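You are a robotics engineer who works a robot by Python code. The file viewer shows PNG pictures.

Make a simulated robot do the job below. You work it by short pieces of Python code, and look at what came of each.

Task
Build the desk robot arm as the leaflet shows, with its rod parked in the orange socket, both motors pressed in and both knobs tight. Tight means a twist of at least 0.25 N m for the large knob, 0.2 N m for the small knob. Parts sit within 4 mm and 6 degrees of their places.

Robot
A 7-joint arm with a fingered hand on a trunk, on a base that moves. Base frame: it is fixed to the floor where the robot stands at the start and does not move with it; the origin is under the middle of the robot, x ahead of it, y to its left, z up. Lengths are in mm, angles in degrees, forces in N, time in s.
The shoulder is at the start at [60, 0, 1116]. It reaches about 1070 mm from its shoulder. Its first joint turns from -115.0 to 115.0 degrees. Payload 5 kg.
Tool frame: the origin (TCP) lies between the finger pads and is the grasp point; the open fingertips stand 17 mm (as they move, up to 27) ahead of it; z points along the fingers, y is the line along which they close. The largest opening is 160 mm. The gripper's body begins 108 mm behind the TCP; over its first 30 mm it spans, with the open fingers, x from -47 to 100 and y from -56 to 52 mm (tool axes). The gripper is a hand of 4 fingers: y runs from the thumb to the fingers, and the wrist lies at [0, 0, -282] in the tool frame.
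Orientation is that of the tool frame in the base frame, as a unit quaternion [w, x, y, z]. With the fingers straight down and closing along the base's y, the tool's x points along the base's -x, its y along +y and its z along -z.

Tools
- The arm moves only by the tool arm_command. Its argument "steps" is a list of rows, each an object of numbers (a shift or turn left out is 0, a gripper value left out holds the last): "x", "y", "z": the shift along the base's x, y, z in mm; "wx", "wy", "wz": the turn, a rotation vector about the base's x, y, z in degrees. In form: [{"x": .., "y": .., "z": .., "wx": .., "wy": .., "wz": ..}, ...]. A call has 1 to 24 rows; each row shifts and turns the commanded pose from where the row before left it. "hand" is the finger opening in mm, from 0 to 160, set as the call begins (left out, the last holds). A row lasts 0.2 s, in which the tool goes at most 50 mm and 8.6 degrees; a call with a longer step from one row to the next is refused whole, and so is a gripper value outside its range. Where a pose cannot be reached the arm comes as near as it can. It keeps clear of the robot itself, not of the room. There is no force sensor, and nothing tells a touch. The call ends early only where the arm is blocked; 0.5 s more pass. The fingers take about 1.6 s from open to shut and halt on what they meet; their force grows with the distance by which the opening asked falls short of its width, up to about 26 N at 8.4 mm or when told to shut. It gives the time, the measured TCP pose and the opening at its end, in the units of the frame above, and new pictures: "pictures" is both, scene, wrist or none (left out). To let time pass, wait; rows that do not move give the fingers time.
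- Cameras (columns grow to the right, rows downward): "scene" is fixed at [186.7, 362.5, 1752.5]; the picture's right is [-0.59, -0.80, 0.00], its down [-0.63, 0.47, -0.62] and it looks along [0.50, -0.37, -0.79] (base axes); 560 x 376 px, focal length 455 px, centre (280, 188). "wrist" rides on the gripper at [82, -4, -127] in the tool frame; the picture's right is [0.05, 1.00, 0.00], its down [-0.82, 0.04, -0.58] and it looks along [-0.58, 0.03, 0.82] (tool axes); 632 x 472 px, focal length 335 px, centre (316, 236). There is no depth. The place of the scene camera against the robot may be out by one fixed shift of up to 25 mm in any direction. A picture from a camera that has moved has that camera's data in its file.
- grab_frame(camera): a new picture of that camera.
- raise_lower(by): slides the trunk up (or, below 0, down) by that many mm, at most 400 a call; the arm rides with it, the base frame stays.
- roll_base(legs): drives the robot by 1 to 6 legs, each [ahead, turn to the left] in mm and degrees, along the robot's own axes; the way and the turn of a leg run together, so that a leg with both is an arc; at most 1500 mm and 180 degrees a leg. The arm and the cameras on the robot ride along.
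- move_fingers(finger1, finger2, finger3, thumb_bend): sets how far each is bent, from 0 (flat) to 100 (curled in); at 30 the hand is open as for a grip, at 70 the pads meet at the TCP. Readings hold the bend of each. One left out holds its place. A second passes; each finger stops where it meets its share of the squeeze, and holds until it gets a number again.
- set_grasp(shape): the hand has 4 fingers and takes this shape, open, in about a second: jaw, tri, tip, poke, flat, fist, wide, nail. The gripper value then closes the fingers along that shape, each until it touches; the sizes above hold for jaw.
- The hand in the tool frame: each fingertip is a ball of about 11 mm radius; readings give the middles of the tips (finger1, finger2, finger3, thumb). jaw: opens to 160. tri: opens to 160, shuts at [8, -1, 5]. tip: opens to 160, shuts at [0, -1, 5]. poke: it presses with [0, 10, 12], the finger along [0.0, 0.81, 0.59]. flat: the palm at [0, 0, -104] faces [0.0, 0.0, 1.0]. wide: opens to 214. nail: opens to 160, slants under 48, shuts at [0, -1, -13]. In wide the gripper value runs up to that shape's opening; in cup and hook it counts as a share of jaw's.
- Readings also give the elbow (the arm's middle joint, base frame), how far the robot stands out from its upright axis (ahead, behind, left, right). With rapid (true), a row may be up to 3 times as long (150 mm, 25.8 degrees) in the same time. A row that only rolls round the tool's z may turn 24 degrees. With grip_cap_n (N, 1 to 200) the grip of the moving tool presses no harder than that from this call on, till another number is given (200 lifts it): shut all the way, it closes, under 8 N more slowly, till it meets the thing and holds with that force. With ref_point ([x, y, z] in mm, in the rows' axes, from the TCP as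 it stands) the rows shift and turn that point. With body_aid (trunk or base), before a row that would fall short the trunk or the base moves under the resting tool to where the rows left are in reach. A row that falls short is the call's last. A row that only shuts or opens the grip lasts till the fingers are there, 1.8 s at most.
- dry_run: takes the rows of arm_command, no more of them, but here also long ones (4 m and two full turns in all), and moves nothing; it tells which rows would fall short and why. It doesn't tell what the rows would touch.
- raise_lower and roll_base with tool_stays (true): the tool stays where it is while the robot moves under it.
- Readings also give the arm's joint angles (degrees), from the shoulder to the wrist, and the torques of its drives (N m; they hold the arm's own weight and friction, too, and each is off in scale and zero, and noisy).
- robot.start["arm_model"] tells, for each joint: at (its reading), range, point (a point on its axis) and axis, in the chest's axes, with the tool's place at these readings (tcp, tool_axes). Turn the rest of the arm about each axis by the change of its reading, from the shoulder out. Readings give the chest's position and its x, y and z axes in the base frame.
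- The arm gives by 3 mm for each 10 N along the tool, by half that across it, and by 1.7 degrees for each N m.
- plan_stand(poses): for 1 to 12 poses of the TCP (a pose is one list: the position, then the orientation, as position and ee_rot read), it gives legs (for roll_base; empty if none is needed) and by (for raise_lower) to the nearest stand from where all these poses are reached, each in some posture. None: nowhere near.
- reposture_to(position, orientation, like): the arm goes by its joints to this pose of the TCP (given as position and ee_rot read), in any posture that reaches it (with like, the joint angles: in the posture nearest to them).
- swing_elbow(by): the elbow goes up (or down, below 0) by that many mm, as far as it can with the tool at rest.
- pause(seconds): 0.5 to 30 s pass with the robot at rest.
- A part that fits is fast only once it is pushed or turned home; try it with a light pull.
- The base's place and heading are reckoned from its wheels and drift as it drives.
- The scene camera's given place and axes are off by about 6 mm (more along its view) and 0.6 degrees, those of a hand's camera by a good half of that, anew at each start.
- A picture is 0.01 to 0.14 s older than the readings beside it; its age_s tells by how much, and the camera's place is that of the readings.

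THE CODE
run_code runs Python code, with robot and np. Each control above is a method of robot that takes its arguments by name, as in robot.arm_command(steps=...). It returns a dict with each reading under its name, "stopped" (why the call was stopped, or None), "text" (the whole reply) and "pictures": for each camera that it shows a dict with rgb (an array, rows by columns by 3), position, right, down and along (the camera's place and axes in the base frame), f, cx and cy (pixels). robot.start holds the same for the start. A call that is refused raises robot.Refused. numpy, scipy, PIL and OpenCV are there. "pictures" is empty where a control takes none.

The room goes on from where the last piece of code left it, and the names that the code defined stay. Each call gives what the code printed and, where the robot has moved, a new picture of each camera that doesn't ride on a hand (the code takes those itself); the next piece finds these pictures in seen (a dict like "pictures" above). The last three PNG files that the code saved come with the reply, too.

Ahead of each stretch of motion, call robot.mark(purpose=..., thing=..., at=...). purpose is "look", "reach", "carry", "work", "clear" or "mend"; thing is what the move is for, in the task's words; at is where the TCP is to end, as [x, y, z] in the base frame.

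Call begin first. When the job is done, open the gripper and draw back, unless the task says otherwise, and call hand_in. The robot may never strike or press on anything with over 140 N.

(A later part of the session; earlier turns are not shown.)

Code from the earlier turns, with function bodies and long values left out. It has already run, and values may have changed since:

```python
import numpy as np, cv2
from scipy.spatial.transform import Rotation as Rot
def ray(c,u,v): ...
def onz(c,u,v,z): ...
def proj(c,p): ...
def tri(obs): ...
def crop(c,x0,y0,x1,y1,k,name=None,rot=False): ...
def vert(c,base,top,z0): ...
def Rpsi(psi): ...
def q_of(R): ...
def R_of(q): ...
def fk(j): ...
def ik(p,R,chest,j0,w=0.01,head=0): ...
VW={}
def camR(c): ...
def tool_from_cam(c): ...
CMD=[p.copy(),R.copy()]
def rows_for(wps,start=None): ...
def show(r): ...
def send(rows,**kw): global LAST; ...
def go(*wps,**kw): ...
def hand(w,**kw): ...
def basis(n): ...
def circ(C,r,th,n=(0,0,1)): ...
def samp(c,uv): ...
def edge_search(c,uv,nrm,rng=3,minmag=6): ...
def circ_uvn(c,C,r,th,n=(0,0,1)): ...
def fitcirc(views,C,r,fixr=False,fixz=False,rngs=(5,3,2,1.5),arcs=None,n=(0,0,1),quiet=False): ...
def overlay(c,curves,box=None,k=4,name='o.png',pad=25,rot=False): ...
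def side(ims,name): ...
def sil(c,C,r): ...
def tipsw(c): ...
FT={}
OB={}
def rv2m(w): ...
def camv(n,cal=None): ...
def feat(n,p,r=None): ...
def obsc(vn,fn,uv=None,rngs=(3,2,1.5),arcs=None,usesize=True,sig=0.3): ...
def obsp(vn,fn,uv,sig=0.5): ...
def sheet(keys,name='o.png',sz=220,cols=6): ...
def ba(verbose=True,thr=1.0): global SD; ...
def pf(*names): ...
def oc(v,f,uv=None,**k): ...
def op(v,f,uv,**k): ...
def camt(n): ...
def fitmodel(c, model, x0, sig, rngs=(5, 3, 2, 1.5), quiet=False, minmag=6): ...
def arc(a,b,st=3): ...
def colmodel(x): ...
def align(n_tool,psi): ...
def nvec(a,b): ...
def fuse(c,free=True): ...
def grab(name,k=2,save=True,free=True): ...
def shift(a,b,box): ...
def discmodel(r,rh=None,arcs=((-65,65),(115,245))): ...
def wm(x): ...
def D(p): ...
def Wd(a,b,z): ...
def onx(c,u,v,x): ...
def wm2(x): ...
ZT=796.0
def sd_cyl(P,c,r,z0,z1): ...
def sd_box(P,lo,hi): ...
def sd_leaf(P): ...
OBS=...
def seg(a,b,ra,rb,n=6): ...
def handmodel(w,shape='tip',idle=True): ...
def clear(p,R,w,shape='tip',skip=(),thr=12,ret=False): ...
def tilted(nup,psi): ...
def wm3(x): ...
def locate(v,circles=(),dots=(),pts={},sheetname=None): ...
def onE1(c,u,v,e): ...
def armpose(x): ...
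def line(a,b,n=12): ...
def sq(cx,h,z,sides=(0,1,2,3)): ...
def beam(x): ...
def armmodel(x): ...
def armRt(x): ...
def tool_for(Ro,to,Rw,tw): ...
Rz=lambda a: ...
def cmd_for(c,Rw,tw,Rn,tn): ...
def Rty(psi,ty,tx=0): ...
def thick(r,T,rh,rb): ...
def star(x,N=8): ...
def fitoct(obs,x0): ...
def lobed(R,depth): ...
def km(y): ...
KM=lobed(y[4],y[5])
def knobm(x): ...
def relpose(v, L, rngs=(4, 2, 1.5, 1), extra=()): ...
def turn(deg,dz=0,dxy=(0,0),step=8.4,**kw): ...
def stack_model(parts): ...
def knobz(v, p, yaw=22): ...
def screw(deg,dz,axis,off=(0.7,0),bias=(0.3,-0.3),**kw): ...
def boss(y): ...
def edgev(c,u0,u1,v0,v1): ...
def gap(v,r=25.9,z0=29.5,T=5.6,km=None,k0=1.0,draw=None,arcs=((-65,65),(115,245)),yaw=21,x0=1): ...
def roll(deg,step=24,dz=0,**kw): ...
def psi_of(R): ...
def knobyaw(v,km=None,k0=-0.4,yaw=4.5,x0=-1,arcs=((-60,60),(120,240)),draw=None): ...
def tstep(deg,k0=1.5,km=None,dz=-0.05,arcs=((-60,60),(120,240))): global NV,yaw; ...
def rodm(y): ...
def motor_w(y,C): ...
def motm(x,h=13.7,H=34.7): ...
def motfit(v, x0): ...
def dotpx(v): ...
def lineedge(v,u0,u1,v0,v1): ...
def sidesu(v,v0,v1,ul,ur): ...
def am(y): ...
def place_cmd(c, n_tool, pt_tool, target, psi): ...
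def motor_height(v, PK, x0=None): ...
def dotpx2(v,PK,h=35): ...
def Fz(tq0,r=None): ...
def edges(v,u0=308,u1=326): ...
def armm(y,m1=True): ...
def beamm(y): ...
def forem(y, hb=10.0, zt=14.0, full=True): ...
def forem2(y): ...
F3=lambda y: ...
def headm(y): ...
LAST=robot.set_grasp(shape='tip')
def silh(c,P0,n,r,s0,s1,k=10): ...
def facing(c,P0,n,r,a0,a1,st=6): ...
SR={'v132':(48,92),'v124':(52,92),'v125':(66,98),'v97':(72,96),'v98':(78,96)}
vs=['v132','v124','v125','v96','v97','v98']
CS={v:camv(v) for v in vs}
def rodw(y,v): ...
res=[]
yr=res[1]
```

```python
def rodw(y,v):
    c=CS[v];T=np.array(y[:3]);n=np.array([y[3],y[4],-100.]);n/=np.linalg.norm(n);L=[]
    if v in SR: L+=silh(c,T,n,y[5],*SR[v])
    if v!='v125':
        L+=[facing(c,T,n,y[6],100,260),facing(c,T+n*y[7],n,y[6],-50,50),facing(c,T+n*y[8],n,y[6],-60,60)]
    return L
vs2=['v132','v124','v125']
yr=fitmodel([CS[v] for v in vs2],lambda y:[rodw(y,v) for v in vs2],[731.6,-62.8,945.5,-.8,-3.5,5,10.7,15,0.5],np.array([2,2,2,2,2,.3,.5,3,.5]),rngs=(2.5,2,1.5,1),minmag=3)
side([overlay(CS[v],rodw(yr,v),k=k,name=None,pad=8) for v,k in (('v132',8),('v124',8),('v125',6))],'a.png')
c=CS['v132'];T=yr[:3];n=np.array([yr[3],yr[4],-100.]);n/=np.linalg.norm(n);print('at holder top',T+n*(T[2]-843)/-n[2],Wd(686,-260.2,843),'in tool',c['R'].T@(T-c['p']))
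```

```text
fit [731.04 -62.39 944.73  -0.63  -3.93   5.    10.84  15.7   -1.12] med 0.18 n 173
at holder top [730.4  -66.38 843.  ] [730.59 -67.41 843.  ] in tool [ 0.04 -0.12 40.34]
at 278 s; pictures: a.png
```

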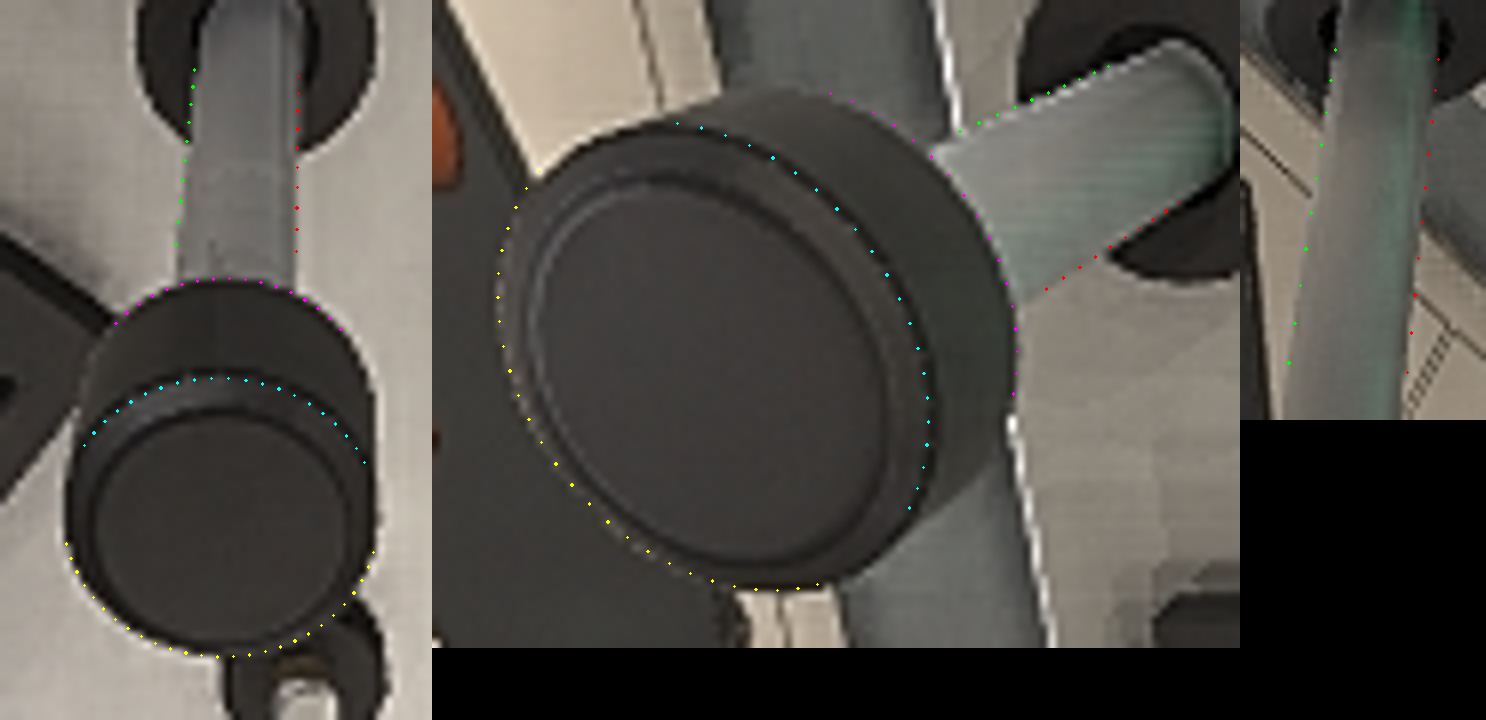

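```python
nt=np.array([0,-np.sin(np.radians(2)),np.cos(np.radians(2))]);PR=-220
ax=np.cross([0,0,-1],n);Rl=Rot.from_rotvec(ax/np.linalg.norm(ax)*np.arcsin(np.linalg.norm(ax))).as_matrix()
Rg=Rl@align(nt,PR);print(Rg@nt,n,np.degrees(Rg[:2,2]))
Hm=T+n*7.6;Pg=Hm-Rg@np.array([0,-0.6,8.0])-(c['p']-VW['v132']['cmd'][0])*[.8,.8,0]+[0,0,.6];print(Pg)
go((Pg-n*22,Rg,20),(Pg,None,11),hand=40)
c=grab('v133',free=False,save=False);ct=camt('v133')
def rodt(y,s=(45,95),head=True):
    T=np.array(y[:3]);n=np.array([y[3],y[4],100.]);n/=np.linalg.norm(n)
    return silh(ct,T,n,5.0,*s)+([facing(ct,T,n,10.85,125,235),facing(ct,T+n*15.7,n,10.85,-50,50)] if head else [])
yt=fitmodel(ct,rodt,[0,-.3,.4,0,-3.5],np.array([2,2,.7,1,2]),rngs=(4,3,2,1.5,1),minmag=3)
overlay(ct,rodt(yt),box=[230,90,410,280],k=5,name='a.png')
```

```text
[-0.01 -0.04 -1.  ] [-0.01 -0.04 -1.  ] [-1.65 -3.78]
[731.56 -63.67 945.76]
t 279.1 pos [731.3, -62.8, 944.9] psi 139.9 zaxis [-1.7  -3.65] open 40.9 stopped None
  j [-19.7, 32.1, -31.6, 99.3, -2.2, 64.0, 95.5] tq [0.33, -23.33, -4.8, -9.53, -0.25, -0.3, 0.0]
  tips [[29.7, 125.2, -14.8], [0.8, 30.5, 5.3], [-29.7, 124.8, -14.9], [0.5, -33.2, 4.2]] bend [2.0, 60.0, 1.0, 60.0]
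view v133 cam-cmd [-0.38  0.14 -0.18] rd-cmd [-0.26  0.87 -0.86] rot [ 0.1   0.07 -0.04] cmd [731.56 -63.67 945.76]
fit [ 0.12 -0.37  1.21 -0.36 -3.24] med 0.07 n 61
at 279 s; pictures: scene, a.png
```

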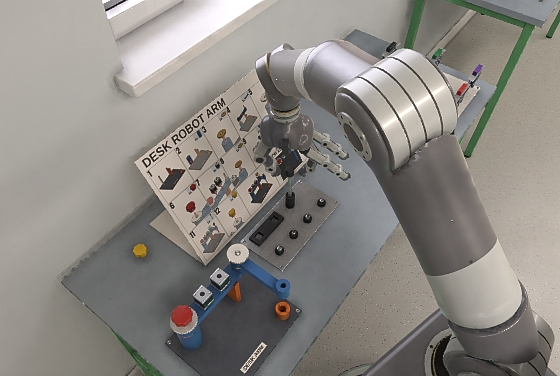

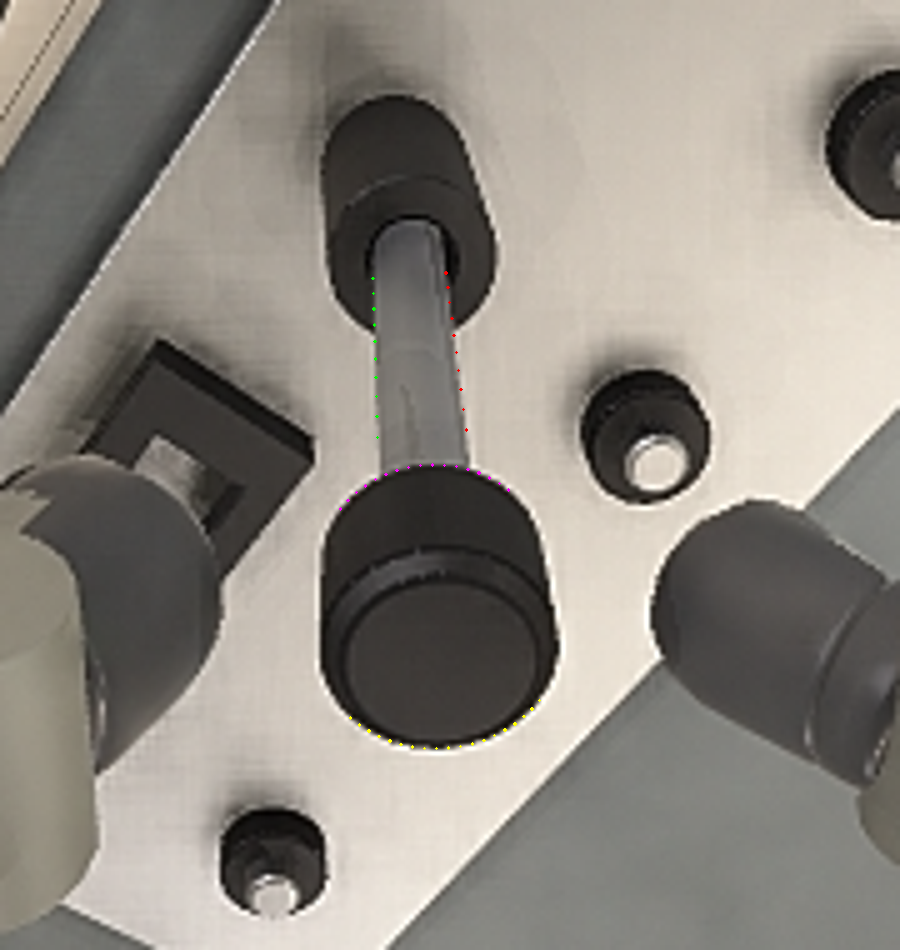

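```python
hand(0,grip_cap_n=10)
c=grab('v134',free=False,save=False);ct=camt('v134')
yt1=fitmodel(ct,rodt,yt,np.array([2,2,.7,1,2]),rngs=(4,3,2,1.5,1),minmag=3)
im1=overlay(ct,rodt(yt1),box=[230,90,410,280],k=5,name=None)
robot.mark(purpose='carry',thing='rod',at=[509.2,125.6,963])
go((CMD[0]-n*12,None,6),(CMD[0]-n*62,None,12.5))
c=grab('v135',free=False,save=False);ct=camt('v135')
yt2=fitmodel(ct,lambda y:rodt(y,(45,125)),yt1,np.array([2,2,.7,1,2]),rngs=(4,3,2,1.5,1),minmag=3)
side([im1,overlay(ct,rodt(yt2,(45,125)),box=[230,90,410,280],k=5,name=None)],'a.png')
```

```text
t 280.8 pos [731.2, -62.8, 945.1] psi 140.0 zaxis [-1.59 -3.69] open 20.0 stopped None
  j [-19.7, 32.1, -31.7, 99.4, -2.2, 63.9, 95.5] tq [0.05, -22.45, -4.78, -9.71, -0.24, -0.21, -0.02]
  tips [[29.4, 113.1, -5.5], [-0.2, 18.8, 5.2], [-30.3, 112.8, -6.3], [0.7, -21.3, 3.1]] bend [12.0, 66.0, 12.0, 65.0]
view v134 cam-cmd [-0.47  0.11  0.05] rd-cmd [-0.36  0.87 -0.66] rot [ 0.09  0.02 -0.03] cmd [731.56 -63.67 945.76]
fit [-0.31 -0.22  0.96 -0.45 -3.31] med 0.07 n 61
t 282.5 pos [732.5, -61.9, 1007.3] psi 140.0 zaxis [-1.59 -3.69] open 20.0 stopped None
  j [-21.3, 27.7, -33.4, 96.1, -7.8, 72.7, 94.5] tq [0.84, -22.56, -4.43, -9.89, -0.38, -0.15, -0.07]
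  tips [[29.8, 95.0, 4.1], [-0.2, 18.8, 5.2], [-30.3, 98.7, 3.7], [0.7, -21.3, 3.1]] bend [27.0, 66.0, 24.0, 65.0]
view v135 cam-cmd [ 1.24  0.61 -0.91] rd-cmd [ 0.54 -0.66 -0.41] rot [ 0.04 -0.05  0.02] cmd [ 731.96  -61.24 1007.71]
fit [-0.2  -0.13  0.83 -0.83 -4.28] med 0.06 n 61
at 282 s; pictures: scene, a.png
```

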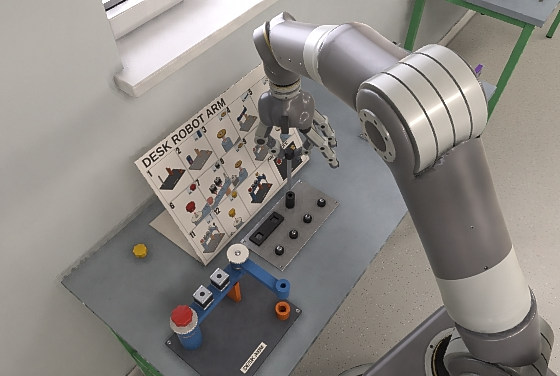

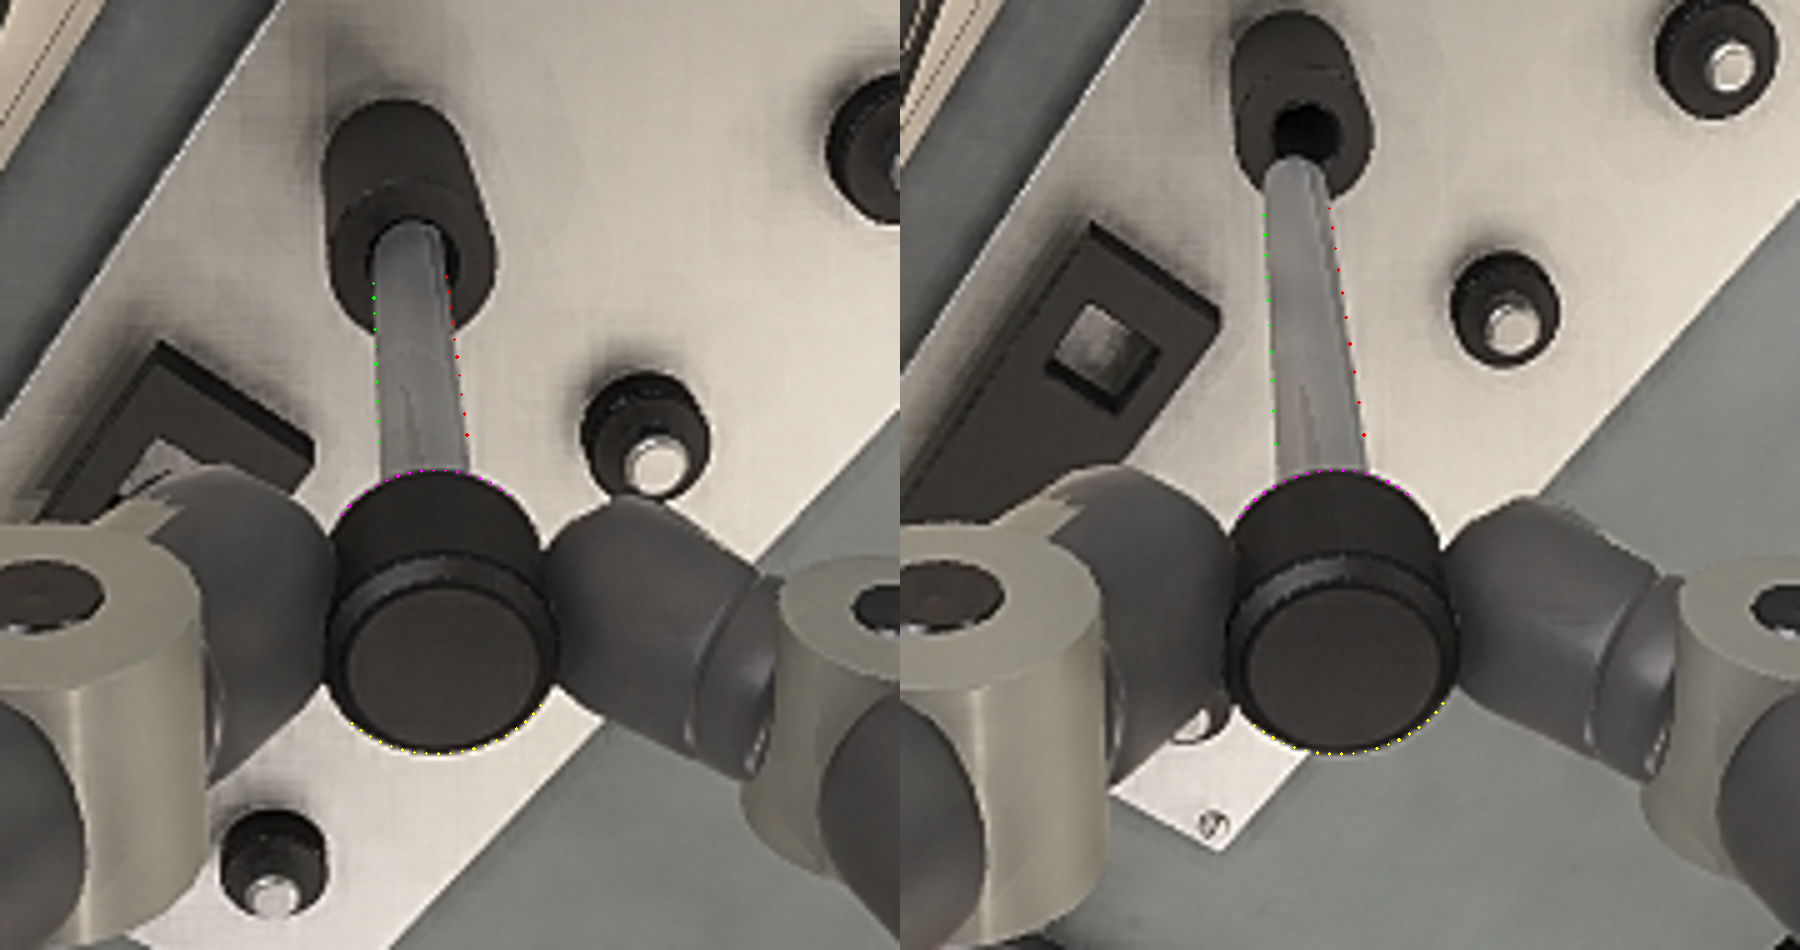

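```python
nr=np.array([-0.005,-0.0428,1]);nr/=np.linalg.norm(nr);Tt=yt2[:3].copy()
for Lr in (130,135,140,144): print(Lr,proj(ct,Tt+nr*Lr),proj(ct,Tt+nr*Lr+[5,0,0]))
crop(ct,285,100,335,150,16,'b.png')
c31=locate('v131',dots=('md1','md2'),pts={'p3':(592,139),'t3':(829,124),'p2':(866,364),'p4':(613,603)})
xB=fitcirc([c31],[508.9,125.8,945],13.9,fixr=True,fixz=True,rngs=(4,3,2,1),arcs=[((100,260),)])
BT=np.array([509.1,125.7,945.])
Rv=align(nr,PR);Ph=BT+[0,0,12]-Rv@(Tt+nr*144)-[.2,.8,-.8];print(Ph)
wps=[(CMD[0]+[-30,24,45],None,30),(Ph+[70,-60,6],Rv,35),(Ph+[12,-10,6],None,30),(Ph,None,15)]
rows,_,_=rows_for(wps);print(len(rows),robot.dry_run(steps=rows)['text'][:300])
```

```text
130 [309.18 130.19] [309.44 123.62]
135 [308.98 128.16] [309.23 121.67]
140 [308.78 126.19] [309.02 119.79]
144 [308.63 124.66] [308.87 118.32]
v131 res {'md1': [-0.1, 0.1], 'md2': [0.1, -0.1], 'p3': [0.0, 0.2], 't3': [0.4, -0.2], 'p2': [-0.1, -0.2], 'p4': [-0.3, 0.2]} tcp-cmd [ 0.23  0.14 -0.23]
circle [510.9  126.38 945.    13.9 ] med res 0.06 n 41
[ 508.99  124.7  1102.63]
12 every row is in reach
fingertips at the last pose, as now bent (base frame): [[471.0, 33.0, 1102.0], [497.0, 112.0, 1097.0], [423.0, 70.0, 1102.0], [522.0, 142.0, 1098.0]]
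at 282 s; pictures: scene, b.png
```

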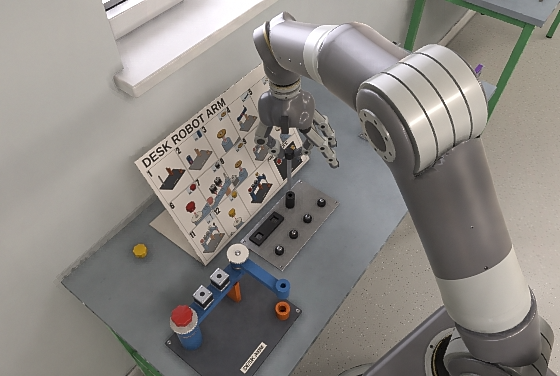

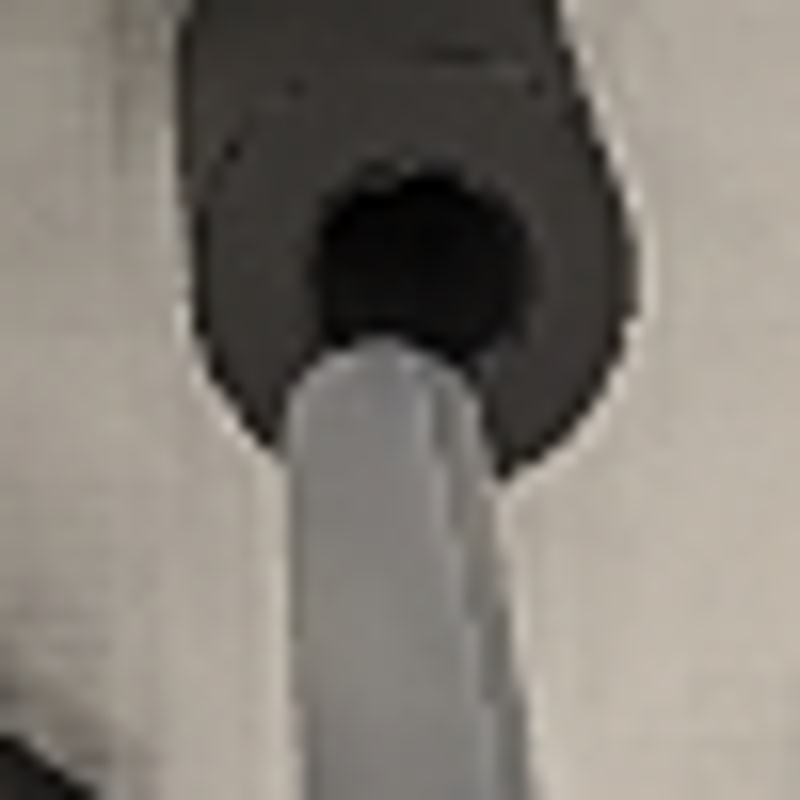

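```python
go(*wps)
c=grab('v136',free=False)
```

```text
t 285.3 pos [508.7, 126.3, 1101.6] psi 139.9 zaxis [-1.16 -2.5 ] open 20.0 stopped None
  j [-45.8, -9.6, -20.6, 122.4, -28.7, 81.4, 134.3] tq [0.31, -8.75, 0.18, -11.02, -0.07, -0.22, -0.09]
  tips [[29.8, 95.0, 4.1], [-0.2, 18.8, 5.2], [-30.3, 98.7, 3.7], [0.7, -21.3, 3.1]] bend [27.0, 66.0, 24.0, 65.0]
view v136 cam-cmd [-0.32  2.01 -0.92] rd-cmd [-0.29  1.6  -1.03] rot [-0.31 -0.18 -0.14] cmd [ 508.99  124.7  1102.63]
at 285 s; pictures: scene, w_v136.png
```

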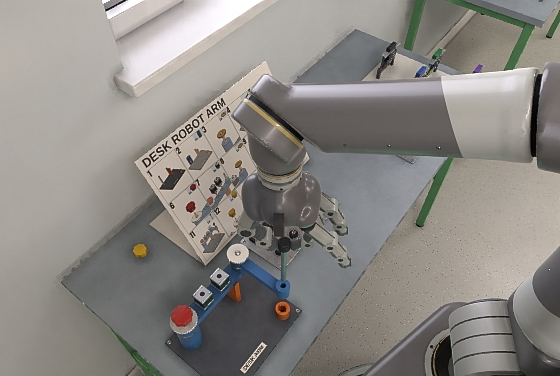

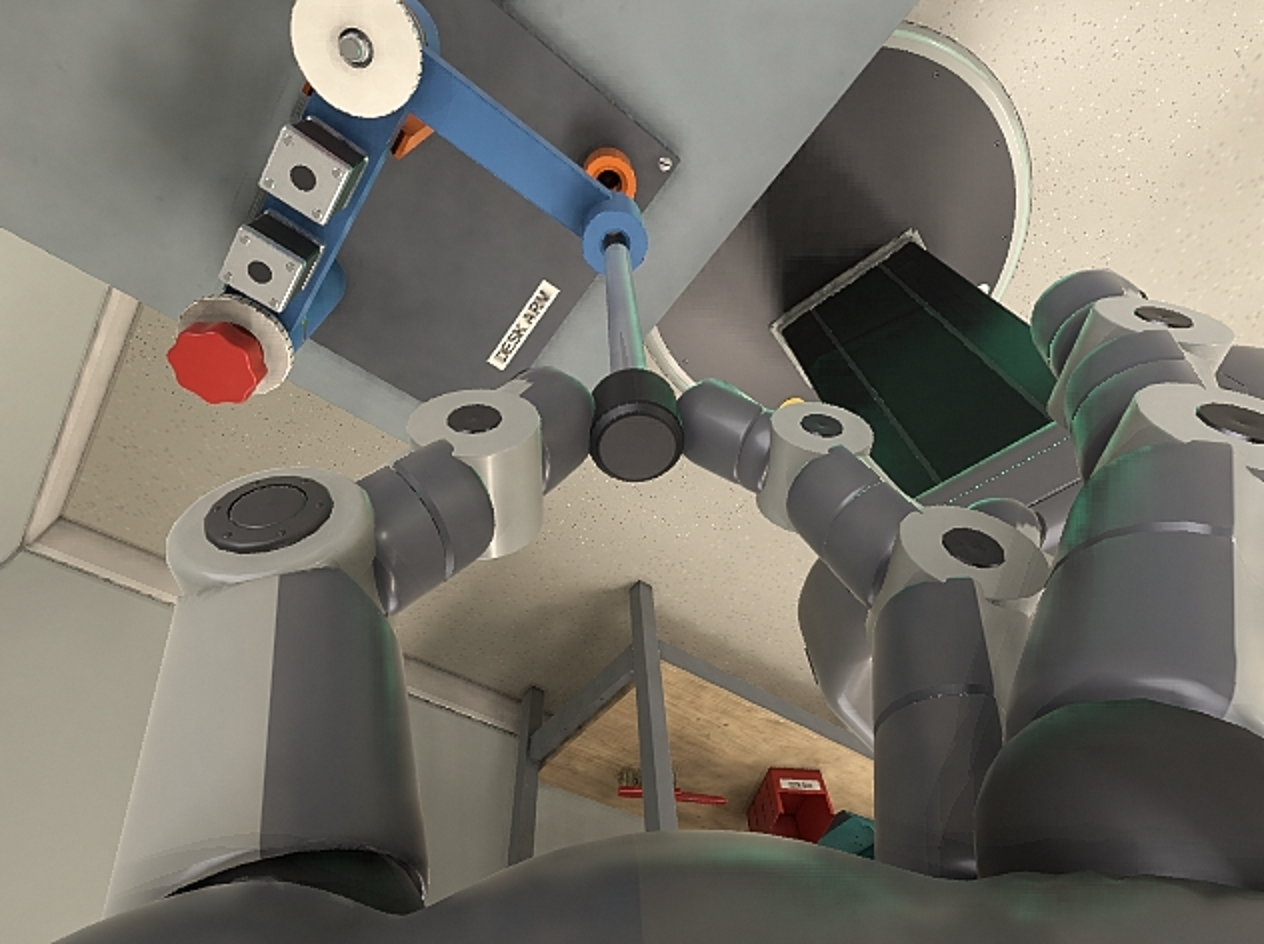

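```python
c=locate('v136',dots=('md1','md2'),pts={'p2':(665,164)});ct=camt('v136')
yt3=fitmodel(ct,lambda y:rodt(y,(45,125)),yt2,np.array([2,2,.7,.3,2]),rngs=(3,2,1.5,1),minmag=3)
# hub B from two views
c31=camv('v131')
def hb(y): 
    return [[circ(y[:3],13.9,np.r_[arc(-130,-20,5)]),circ(y[:3],13.9,arc(-20,100,5))][0:0]+[facing(c,np.array(y[:3]),np.array([0,0,-1.]),13.9,35,155,5),facing(c,np.array(y[:3]),np.array([0,0,-1.]),13.9,-155,-35,5),facing(c,np.array(y[:3]),np.array([0,0,-1.]),6.5,-90,90,10)],[circ(y[:3],13.9,arc(100,260,4))]]
yB=fitmodel([c,c31],hb,[509.5,126,944],np.array([3,3,3]),rngs=(3,2,1.5,1),minmag=3)
SK=FT['sock'][:3];print('B top',yB,'sock',SK)
nr=np.array([yt3[3],yt3[4],100]);nr/=np.linalg.norm(nr)
print('rod axis world',np.degrees((c['R']@nr)[:2]),'tip',c['p']+c['R']@(yt3[:3]+nr*144),'head',c['p']+c['R']@yt3[:3])
print('shaft end row',proj(ct,yt3[:3]+nr*136.6+[5,0,0]))
overlay(c,hb(yB)[0]+[circ(SK,14.8,arc(0,350,10))],box=[275,65,345,150],k=12,name='a.png')
```

```text
v136 res {'md1': [-0.2, 0.1], 'md2': [0.0, -0.2], 'p2': [0.2, -0.1]} tcp-cmd [ 0.45  1.42 -0.61]
fit [-0.21 -0.16  0.64 -0.83 -4.5 ] med 0.06 n 51
fit [508.74 126.74 943.08] med 0.12 n 91
B top [508.74 126.74 943.08] sock [509.45 125.75 833.63]
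rod axis world [ 0.24 -0.23] tip [509.97 125.76 957.38] head [ 509.37  126.35 1101.38]
shaft end row [308.71 121.75]
at 285 s; pictures: a.png
```

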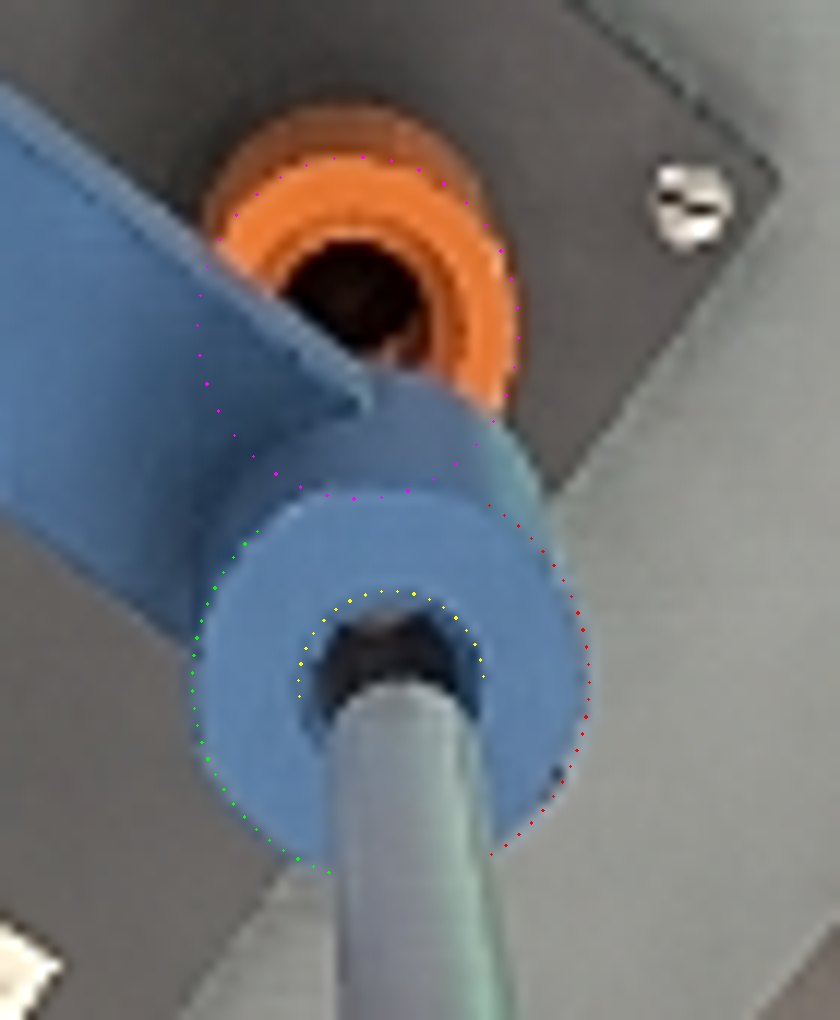

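```python
ar=c['R']@nr;tip=c['p']+c['R']@(yt3[:3]+nr*144);hit=tip+ar*(tip[2]-yB[2])/-ar[2]
P0=CMD[0]+np.r_[(yB-hit)[:2],0];print(P0-CMD[0]);tq0=np.array(LAST['joint torques'])
go((P0+ar*9,None,5),(P0+ar*34,None,3.6));print('F',Fz(tq0))
c=grab('v137',free=False,save=False);ct=camt('v137')
yt4=fitmodel(ct,lambda y:rodt(y,(45,105)),yt3,np.array([2,2,.7,.5,2]),rngs=(3,2,1.5,1),minmag=3)
overlay(ct,rodt(yt4,(45,105)),box=[240,60,400,260],k=5,name='a.png')
```

```text
[-1.3   1.03  0.  ]
t 287.3 pos [507.2, 126.7, 1067.2] psi 139.9 zaxis [-1.16 -2.5 ] open 20.1 stopped None
  j [-45.2, -7.5, -20.6, 126.0, -25.6, 74.6, 136.2] tq [0.08, -9.8, 0.06, -10.59, -0.19, -0.19, 0.02]
  tips [[29.8, 95.0, 4.1], [-0.2, 18.8, 5.2], [-30.3, 98.7, 3.7], [0.7, -21.3, 3.1]] bend [27.0, 66.0, 24.0, 65.0]
F -0.8334656434633574
view v137 cam-cmd [ 0.48  2.05 -0.91] rd-cmd [-0.64  1.11 -1.44] rot [-0.28 -0.03 -0.11] cmd [ 507.84  125.59 1068.64]
fit [-0.15 -0.16  0.54 -0.89 -4.62] med 0.06 n 60
at 287 s; pictures: scene, a.png
```

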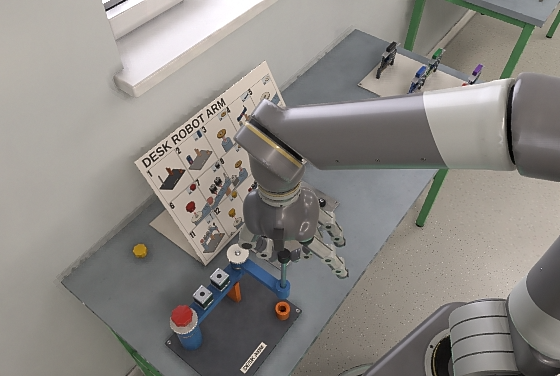

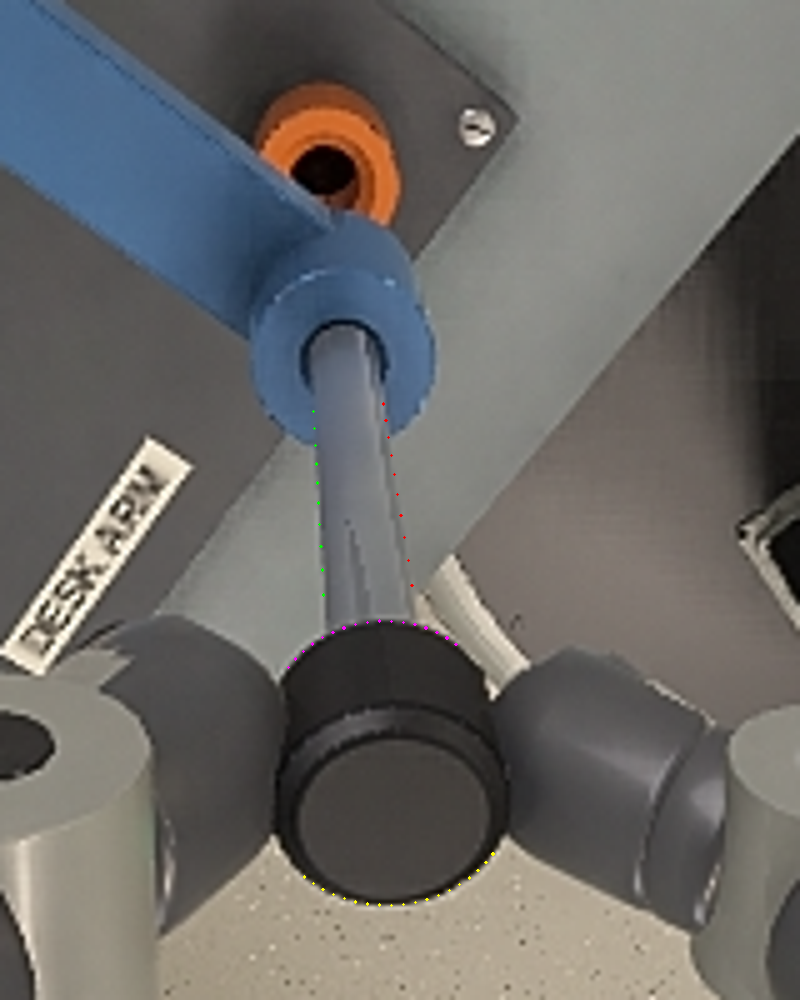

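```python
go((P0+ar*62,None,5.6),(P0+ar*116,None,9));print('F',Fz(tq0))
c=grab('v138',free=False,save=False)
c=locate('v138',pts={},circles=(('sock',((-100,20),)),)) if False else camv('v138')
crop(c,240,70,400,260,6,'a.png')
print(proj(c,SK),proj(c,FT['p2'][:3]))
```

```text
t 290.0 pos [507.0, 125.8, 985.2] psi 139.9 zaxis [-1.08 -2.29] open 20.1 stopped None
  j [-43.8, -0.2, -20.8, 132.7, -17.8, 57.9, 139.1] tq [0.62, -11.32, -0.38, -8.78, -0.1, -0.09, 0.02]
  tips [[29.8, 95.0, 4.1], [-0.2, 18.8, 5.2], [-30.3, 98.7, 3.7], [0.7, -21.3, 3.1]] bend [27.0, 66.0, 24.0, 65.0]
F -0.730065895763913
view v138 cam-cmd [-0.38  0.87 -1.21] rd-cmd [-1.18  0.54 -1.44] rot [-0.32  0.09 -0.16] cmd [508.18 125.26 986.64]
[306.65 120.54] [343.65 104.27]
at 290 s; pictures: scene, a.png
```

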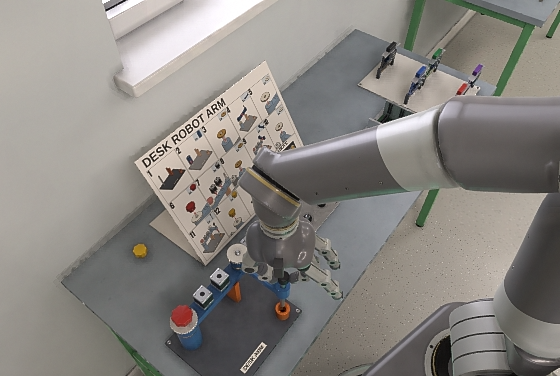

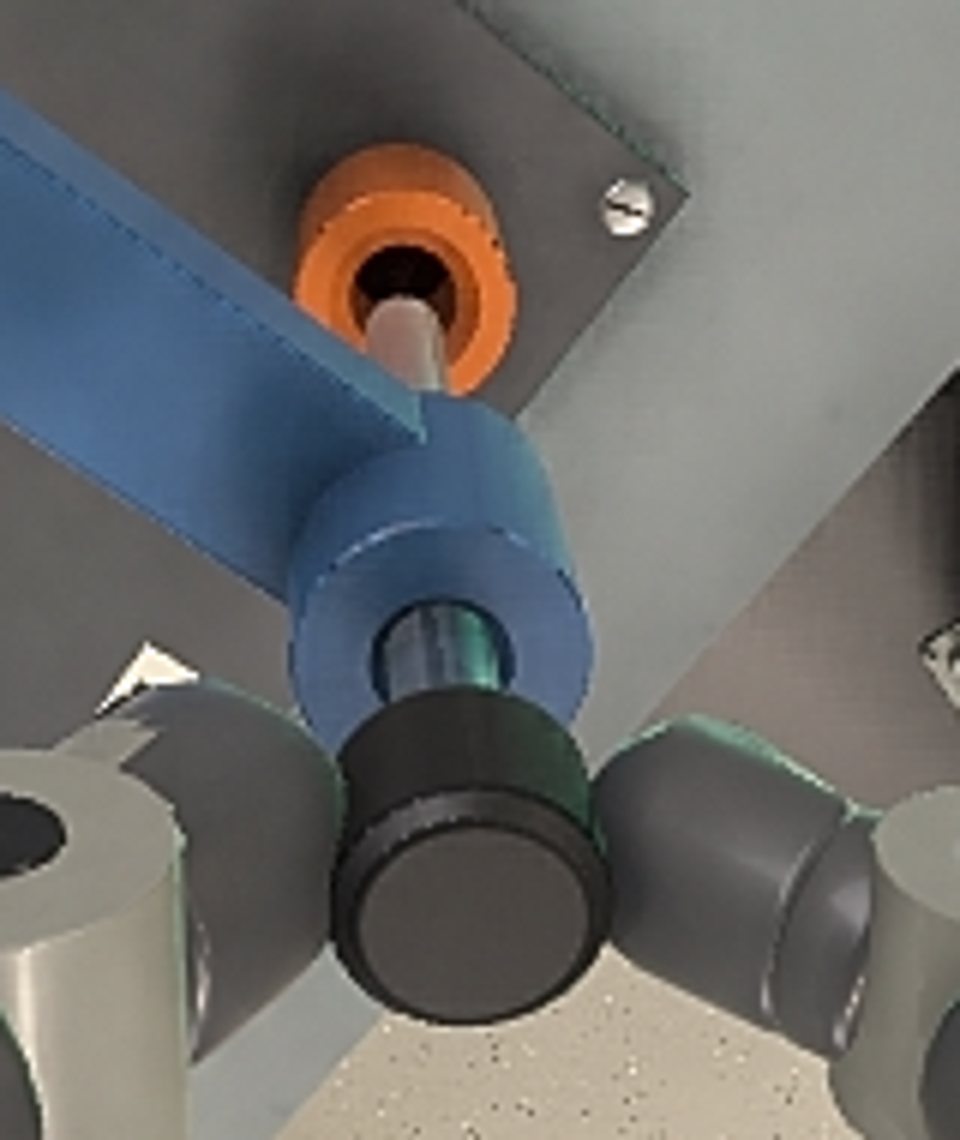

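```python
go((P0+ar*139.5,None,4));print('F',Fz(tq0))
c=grab('v139',free=False,save=False)
robot.mark(purpose='clear',thing='rod',at=[515,130,1005])
hand(44,grip_cap_n=200)
c=grab('v140',free=False,save=False)
side([crop(VW[v],240,70,400,260,5) for v in ('v139','v140')],'a.png')
```

```text
t 291.5 pos [507.5, 126.5, 961.2] psi 139.9 zaxis [-1.08 -2.29] open 20.1 stopped None
  j [-43.4, 2.5, -20.7, 134.0, -15.2, 53.3, 139.4] tq [0.65, -11.84, -0.6, -8.26, -0.18, -0.08, -0.02]
  tips [[29.8, 95.0, 4.1], [-0.2, 18.8, 5.2], [-30.3, 98.7, 3.7], [0.7, -21.3, 3.1]] bend [27.0, 66.0, 24.0, 65.0]
F -1.1187016271717858
view v139 cam-cmd [-0.28  0.49 -1.16] rd-cmd [-0.78  1.33 -1.94] rot [-0.29 -0.06 -0.14] cmd [508.28 125.17 963.14]
t 293.0 pos [507.6, 126.4, 961.5] psi 139.9 zaxis [-1.08 -2.29] open 44.4 stopped None
  j [-43.4, 2.5, -20.7, 134.0, -15.3, 53.3, 139.4] tq [0.21, -11.3, -0.54, -8.71, -0.16, -0.16, -0.08]
  tips [[30.8, 120.8, -11.4], [0.0, 31.9, 6.0], [-30.4, 114.6, -6.4], [0.5, -33.4, 3.9]] bend [3.0, 59.0, 10.0, 59.0]
view v140 cam-cmd [-0.24  0.37 -0.88] rd-cmd [-0.68  1.23 -1.64] rot [-0.29 -0.08 -0.13] cmd [508.28 125.17 963.14]
at 293 s; pictures: scene, a.png
```

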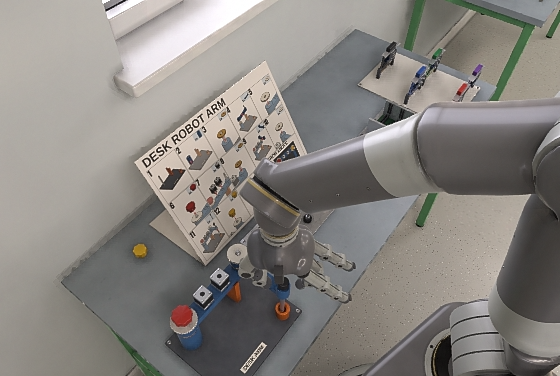

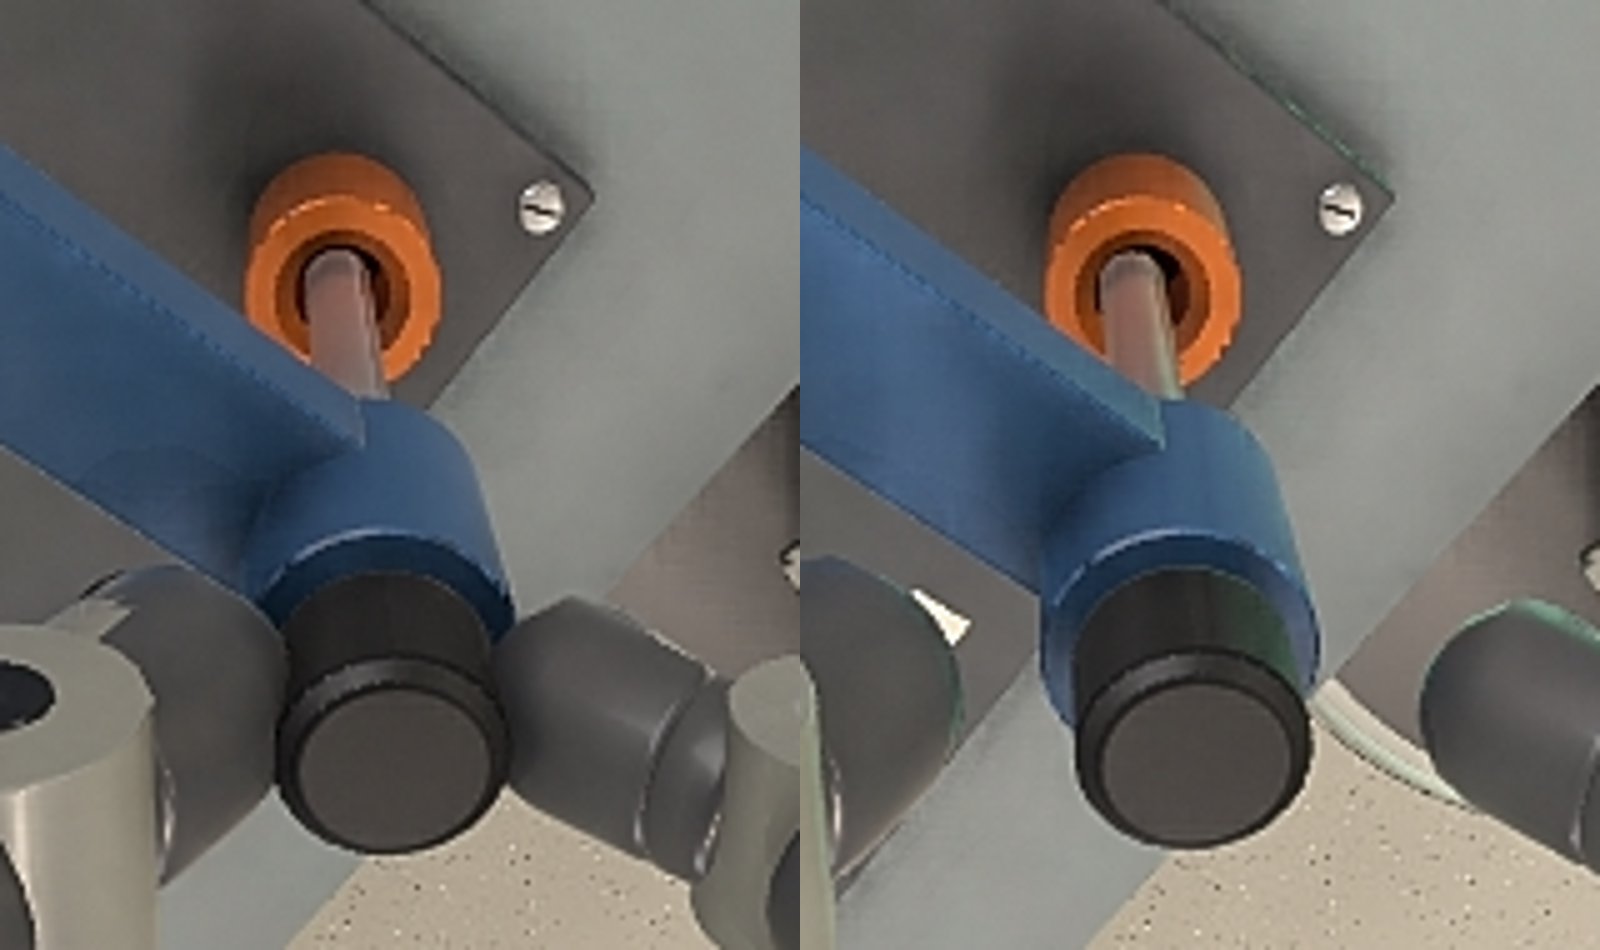

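```python
print([v for v in VW if v[0]=='S'])
s=dict(robot.grab_frame(camera='scene')['pictures']['scene']);VW['Sx']=s;cs=camv('Sx')
TL=Wd(888,4,1060)
R=CMD[1];p=CMD[0]
L=[TL[None],Wd(737.5,4,796)[None],line(Wd(975,-100,796),Wd(975,200,796),10)]
for z,r in ((-170,35),(-212,35),(-250,45),(-282,45)): L.append(circ(p+R@[0,0,z],r,arc(0,350,10)))
overlay(cs,L,box=[40,40,380,340],k=4,name='a.png')
P=TL;ims=[]
for v in VW:
    if v[0]=='S': continue
    c=camv(v)
    for nm,P in (('TL',TL),('yel',FT['yel'][:3])):
        dz=(P-c['position'])@c['along']
        if dz<20 or dz>800: continue
        uv=proj(c,P)
        if 10<uv[0]<622 and 10<uv[1]<410: ims.append((nm,v,int(dz),uv.round()))
print([i for i in ims if i[0]=='TL']);print([(i[1],i[2]) for i in ims if i[0]=='yel'])
```

```text
['S']
[]
[('v2', 563), ('v6', 400), ('v7', 323), ('v8', 314), ('v9', 288), ('v27', 189), ('v28', 119), ('v29', 119), ('v30', 140), ('v31', 277), ('v39', 275), ('v48', 382), ('v53', 282), ('v56', 305), ('v59', 390), ('v62', 352), ('v63', 390), ('v64', 373), ('v65', 374), ('v66', 341), ('v67', 341), ('v68', 295), ('v80', 313), ('v81', 286), ('v82', 286), ('v96', 351), ('v98', 334), ('v99', 266), ('v102', 276), ('v103', 273), ('v104', 303), ('v109', 329), ('v110', 307), ('v111', 288), ('v112', 354), ('v124', 429)]
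at 293 s; pictures: a.png
```

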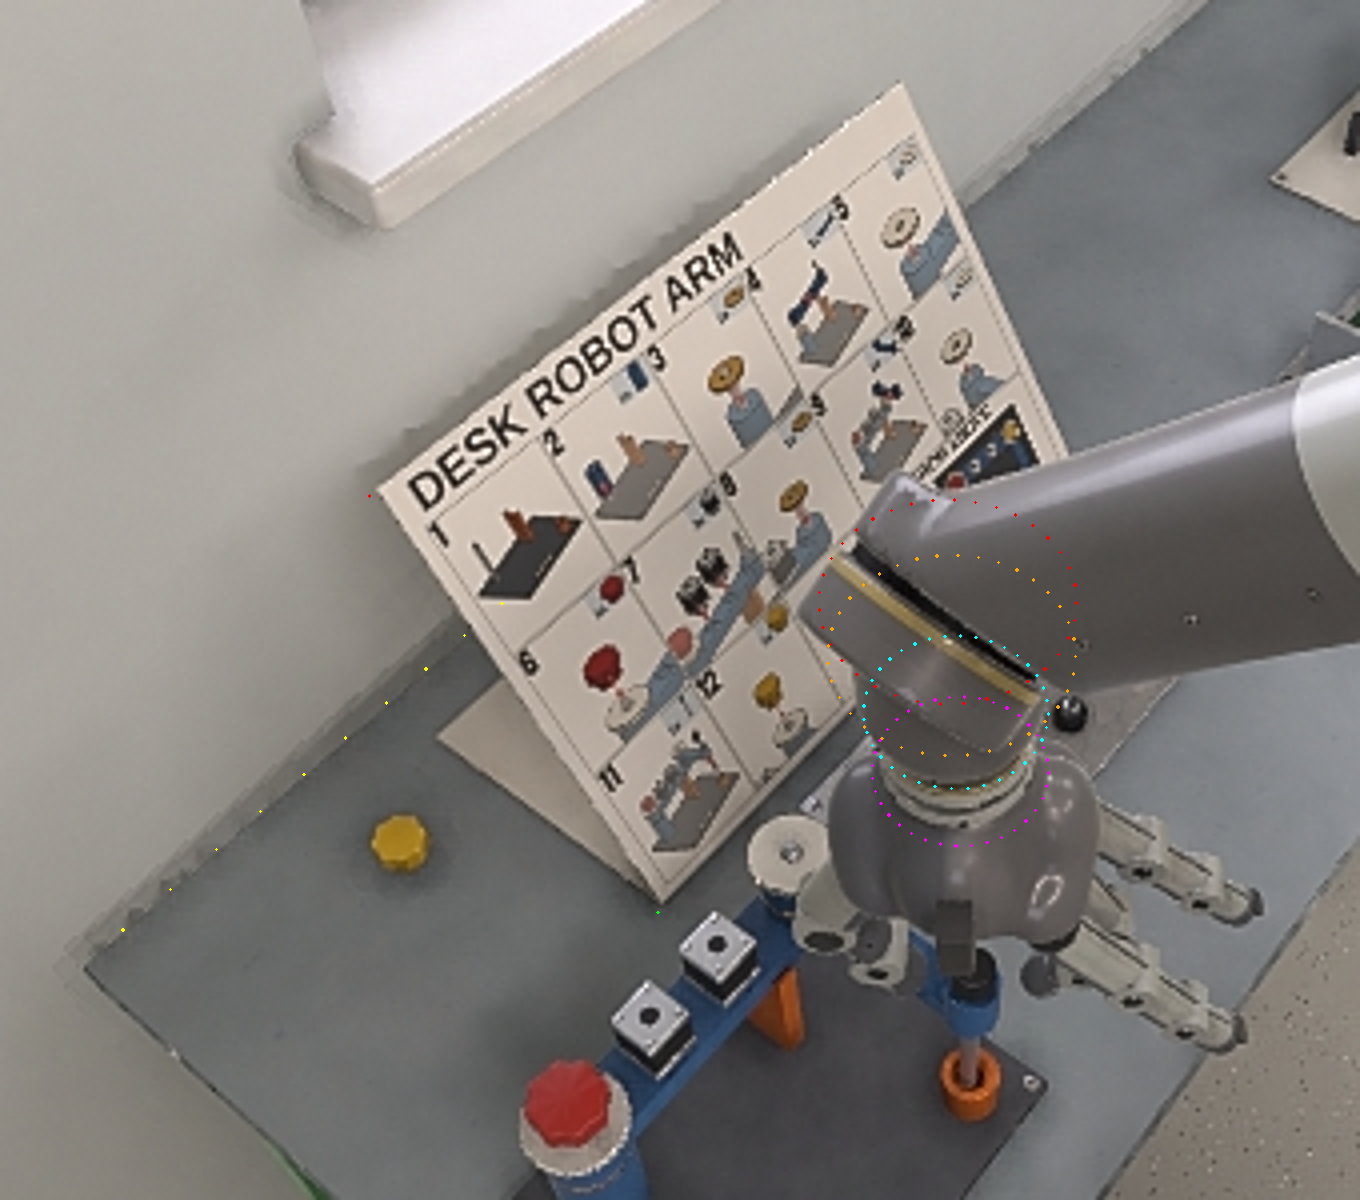

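```python
def sd_leaf2(P):
    s,c_=np.sin(np.radians(29.7)),np.cos(np.radians(29.7));a=P[:,0]-737.5;h=P[:,2]-ZT
    Q=np.stack([a*s+h*c_,P[:,1],a*c_-h*s],1);return np.minimum(sd_box(Q,(0,-425,-2),(306,3,8)),sd_box(P,(737,-425,790),(895,3,800)))
OBS['leaf']=sd_leaf2;OBS['wall']=lambda P:978-P[:,0]
OBS.pop('rod',None);OBS.pop('wS',None)
OBS['rod2']=lambda P:np.minimum(sd_cyl(P,(524.4,-15),5,810,945),sd_cyl(P,(524.4,-15),11,943,963))
OBS['wSp']=lambda P:sd_cyl(P,(639.4,-15),22,937,943)
Y=FT['yel'][:3].copy();print(D(Y))
for psi in range(-40,80,7): print(psi,clear(Y*[1,1,0]+[0,0,820.5],Rpsi(psi),46,'tip',skip=('desk',),thr=35,ret=True)[:4])
ims=[];KY=lobed(16,1.6)
for v in ('v104','v31','v39','v81','v53'):
    c=camv(v);uv=proj(c,Y);ims.append(crop(c,int(uv[0]-40),int(uv[1]-40),int(uv[0]+40),int(uv[1]+40),4))
side(ims,'a.png')
print(KM.__closure__[0].cell_contents,KM.__closure__[1].cell_contents)
```

```text
[881.11  67.14 815.55]
-40 [(-32.6, 'f3', 'wall'), (-1.2, 'palm', 'leaf'), (1.3, 'f1', 'wall'), (25.2, 'th', 'leaf')]
-33 [(-26.4, 'f3', 'wall'), (-0.8, 'palm', 'leaf'), (13.4, 'f1', 'wall'), (25.1, 'th', 'leaf')]
-26 [(-18.4, 'f3', 'wall'), (1.4, 'palm', 'leaf'), (26.5, 'f1', 'wall'), (26.9, 'th', 'leaf')]
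-19 [(-8.9, 'f3', 'wall'), (5.0, 'palm', 'leaf'), (25.0, 'th', 'leaf'), (31.2, 'palm', 'wall')]
-12 [(1.9, 'f3', 'wall'), (9.4, 'palm', 'leaf'), (23.0, 'th', 'leaf'), (33.2, 'palm', 'wall')]
-5 [(9.8, 'palm', 'leaf'), (14.1, 'f3', 'wall'), (21.4, 'th', 'leaf')]
2 [(9.3, 'palm', 'leaf'), (20.3, 'th', 'leaf'), (27.2, 'f3', 'wall')]
9 [(9.8, 'palm', 'leaf'), (19.6, 'th', 'leaf')]
16 [(6.9, 'palm', 'leaf'), (19.4, 'th', 'leaf'), (32.6, 'cam', 'leaf')]
23 [(3.5, 'palm', 'leaf'), (19.7, 'th', 'leaf'), (23.6, 'cam', 'leaf')]
30 [(0.8, 'palm', 'leaf'), (15.0, 'cam', 'leaf'), (20.4, 'th', 'leaf')]
37 [(-1.1, 'palm', 'leaf'), (6.6, 'cam', 'leaf'), (21.6, 'th', 'leaf')]
44 [(-3.5, 'cam', 'leaf'), (-1.0, 'palm', 'leaf'), (23.4, 'th', 'leaf'), (32.9, 'palm', 'wall')]
51 [(-11.1, 'cam', 'leaf'), (1.0, 'palm', 'leaf'), (26.0, 'th', 'leaf'), (31.0, 'palm', 'wall')]
58 [(-15.2, 'cam', 'leaf'), (4.4, 'palm', 'leaf'), (29.1, 'th', 'leaf'), (29.8, 'palm', 'wall')]
65 [(-16.5, 'cam', 'leaf'), (8.7, 'palm', 'leaf'), (29.3, 'palm', 'wall'), (30.1, 'th', 'wall')]
72 [(-16.0, 'cam', 'leaf'), (13.5, 'palm', 'leaf'), (25.4, 'th', 'wall'), (29.5, 'palm', 'wall')]
79 [(-13.5, 'cam', 'leaf'), (17.5, 'palm', 'leaf'), (21.4, 'th', 'wall'), (30.4, 'palm', 'wall')]
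19.584808609893486 1.7509648695103741
at 293 s; pictures: a.png
```

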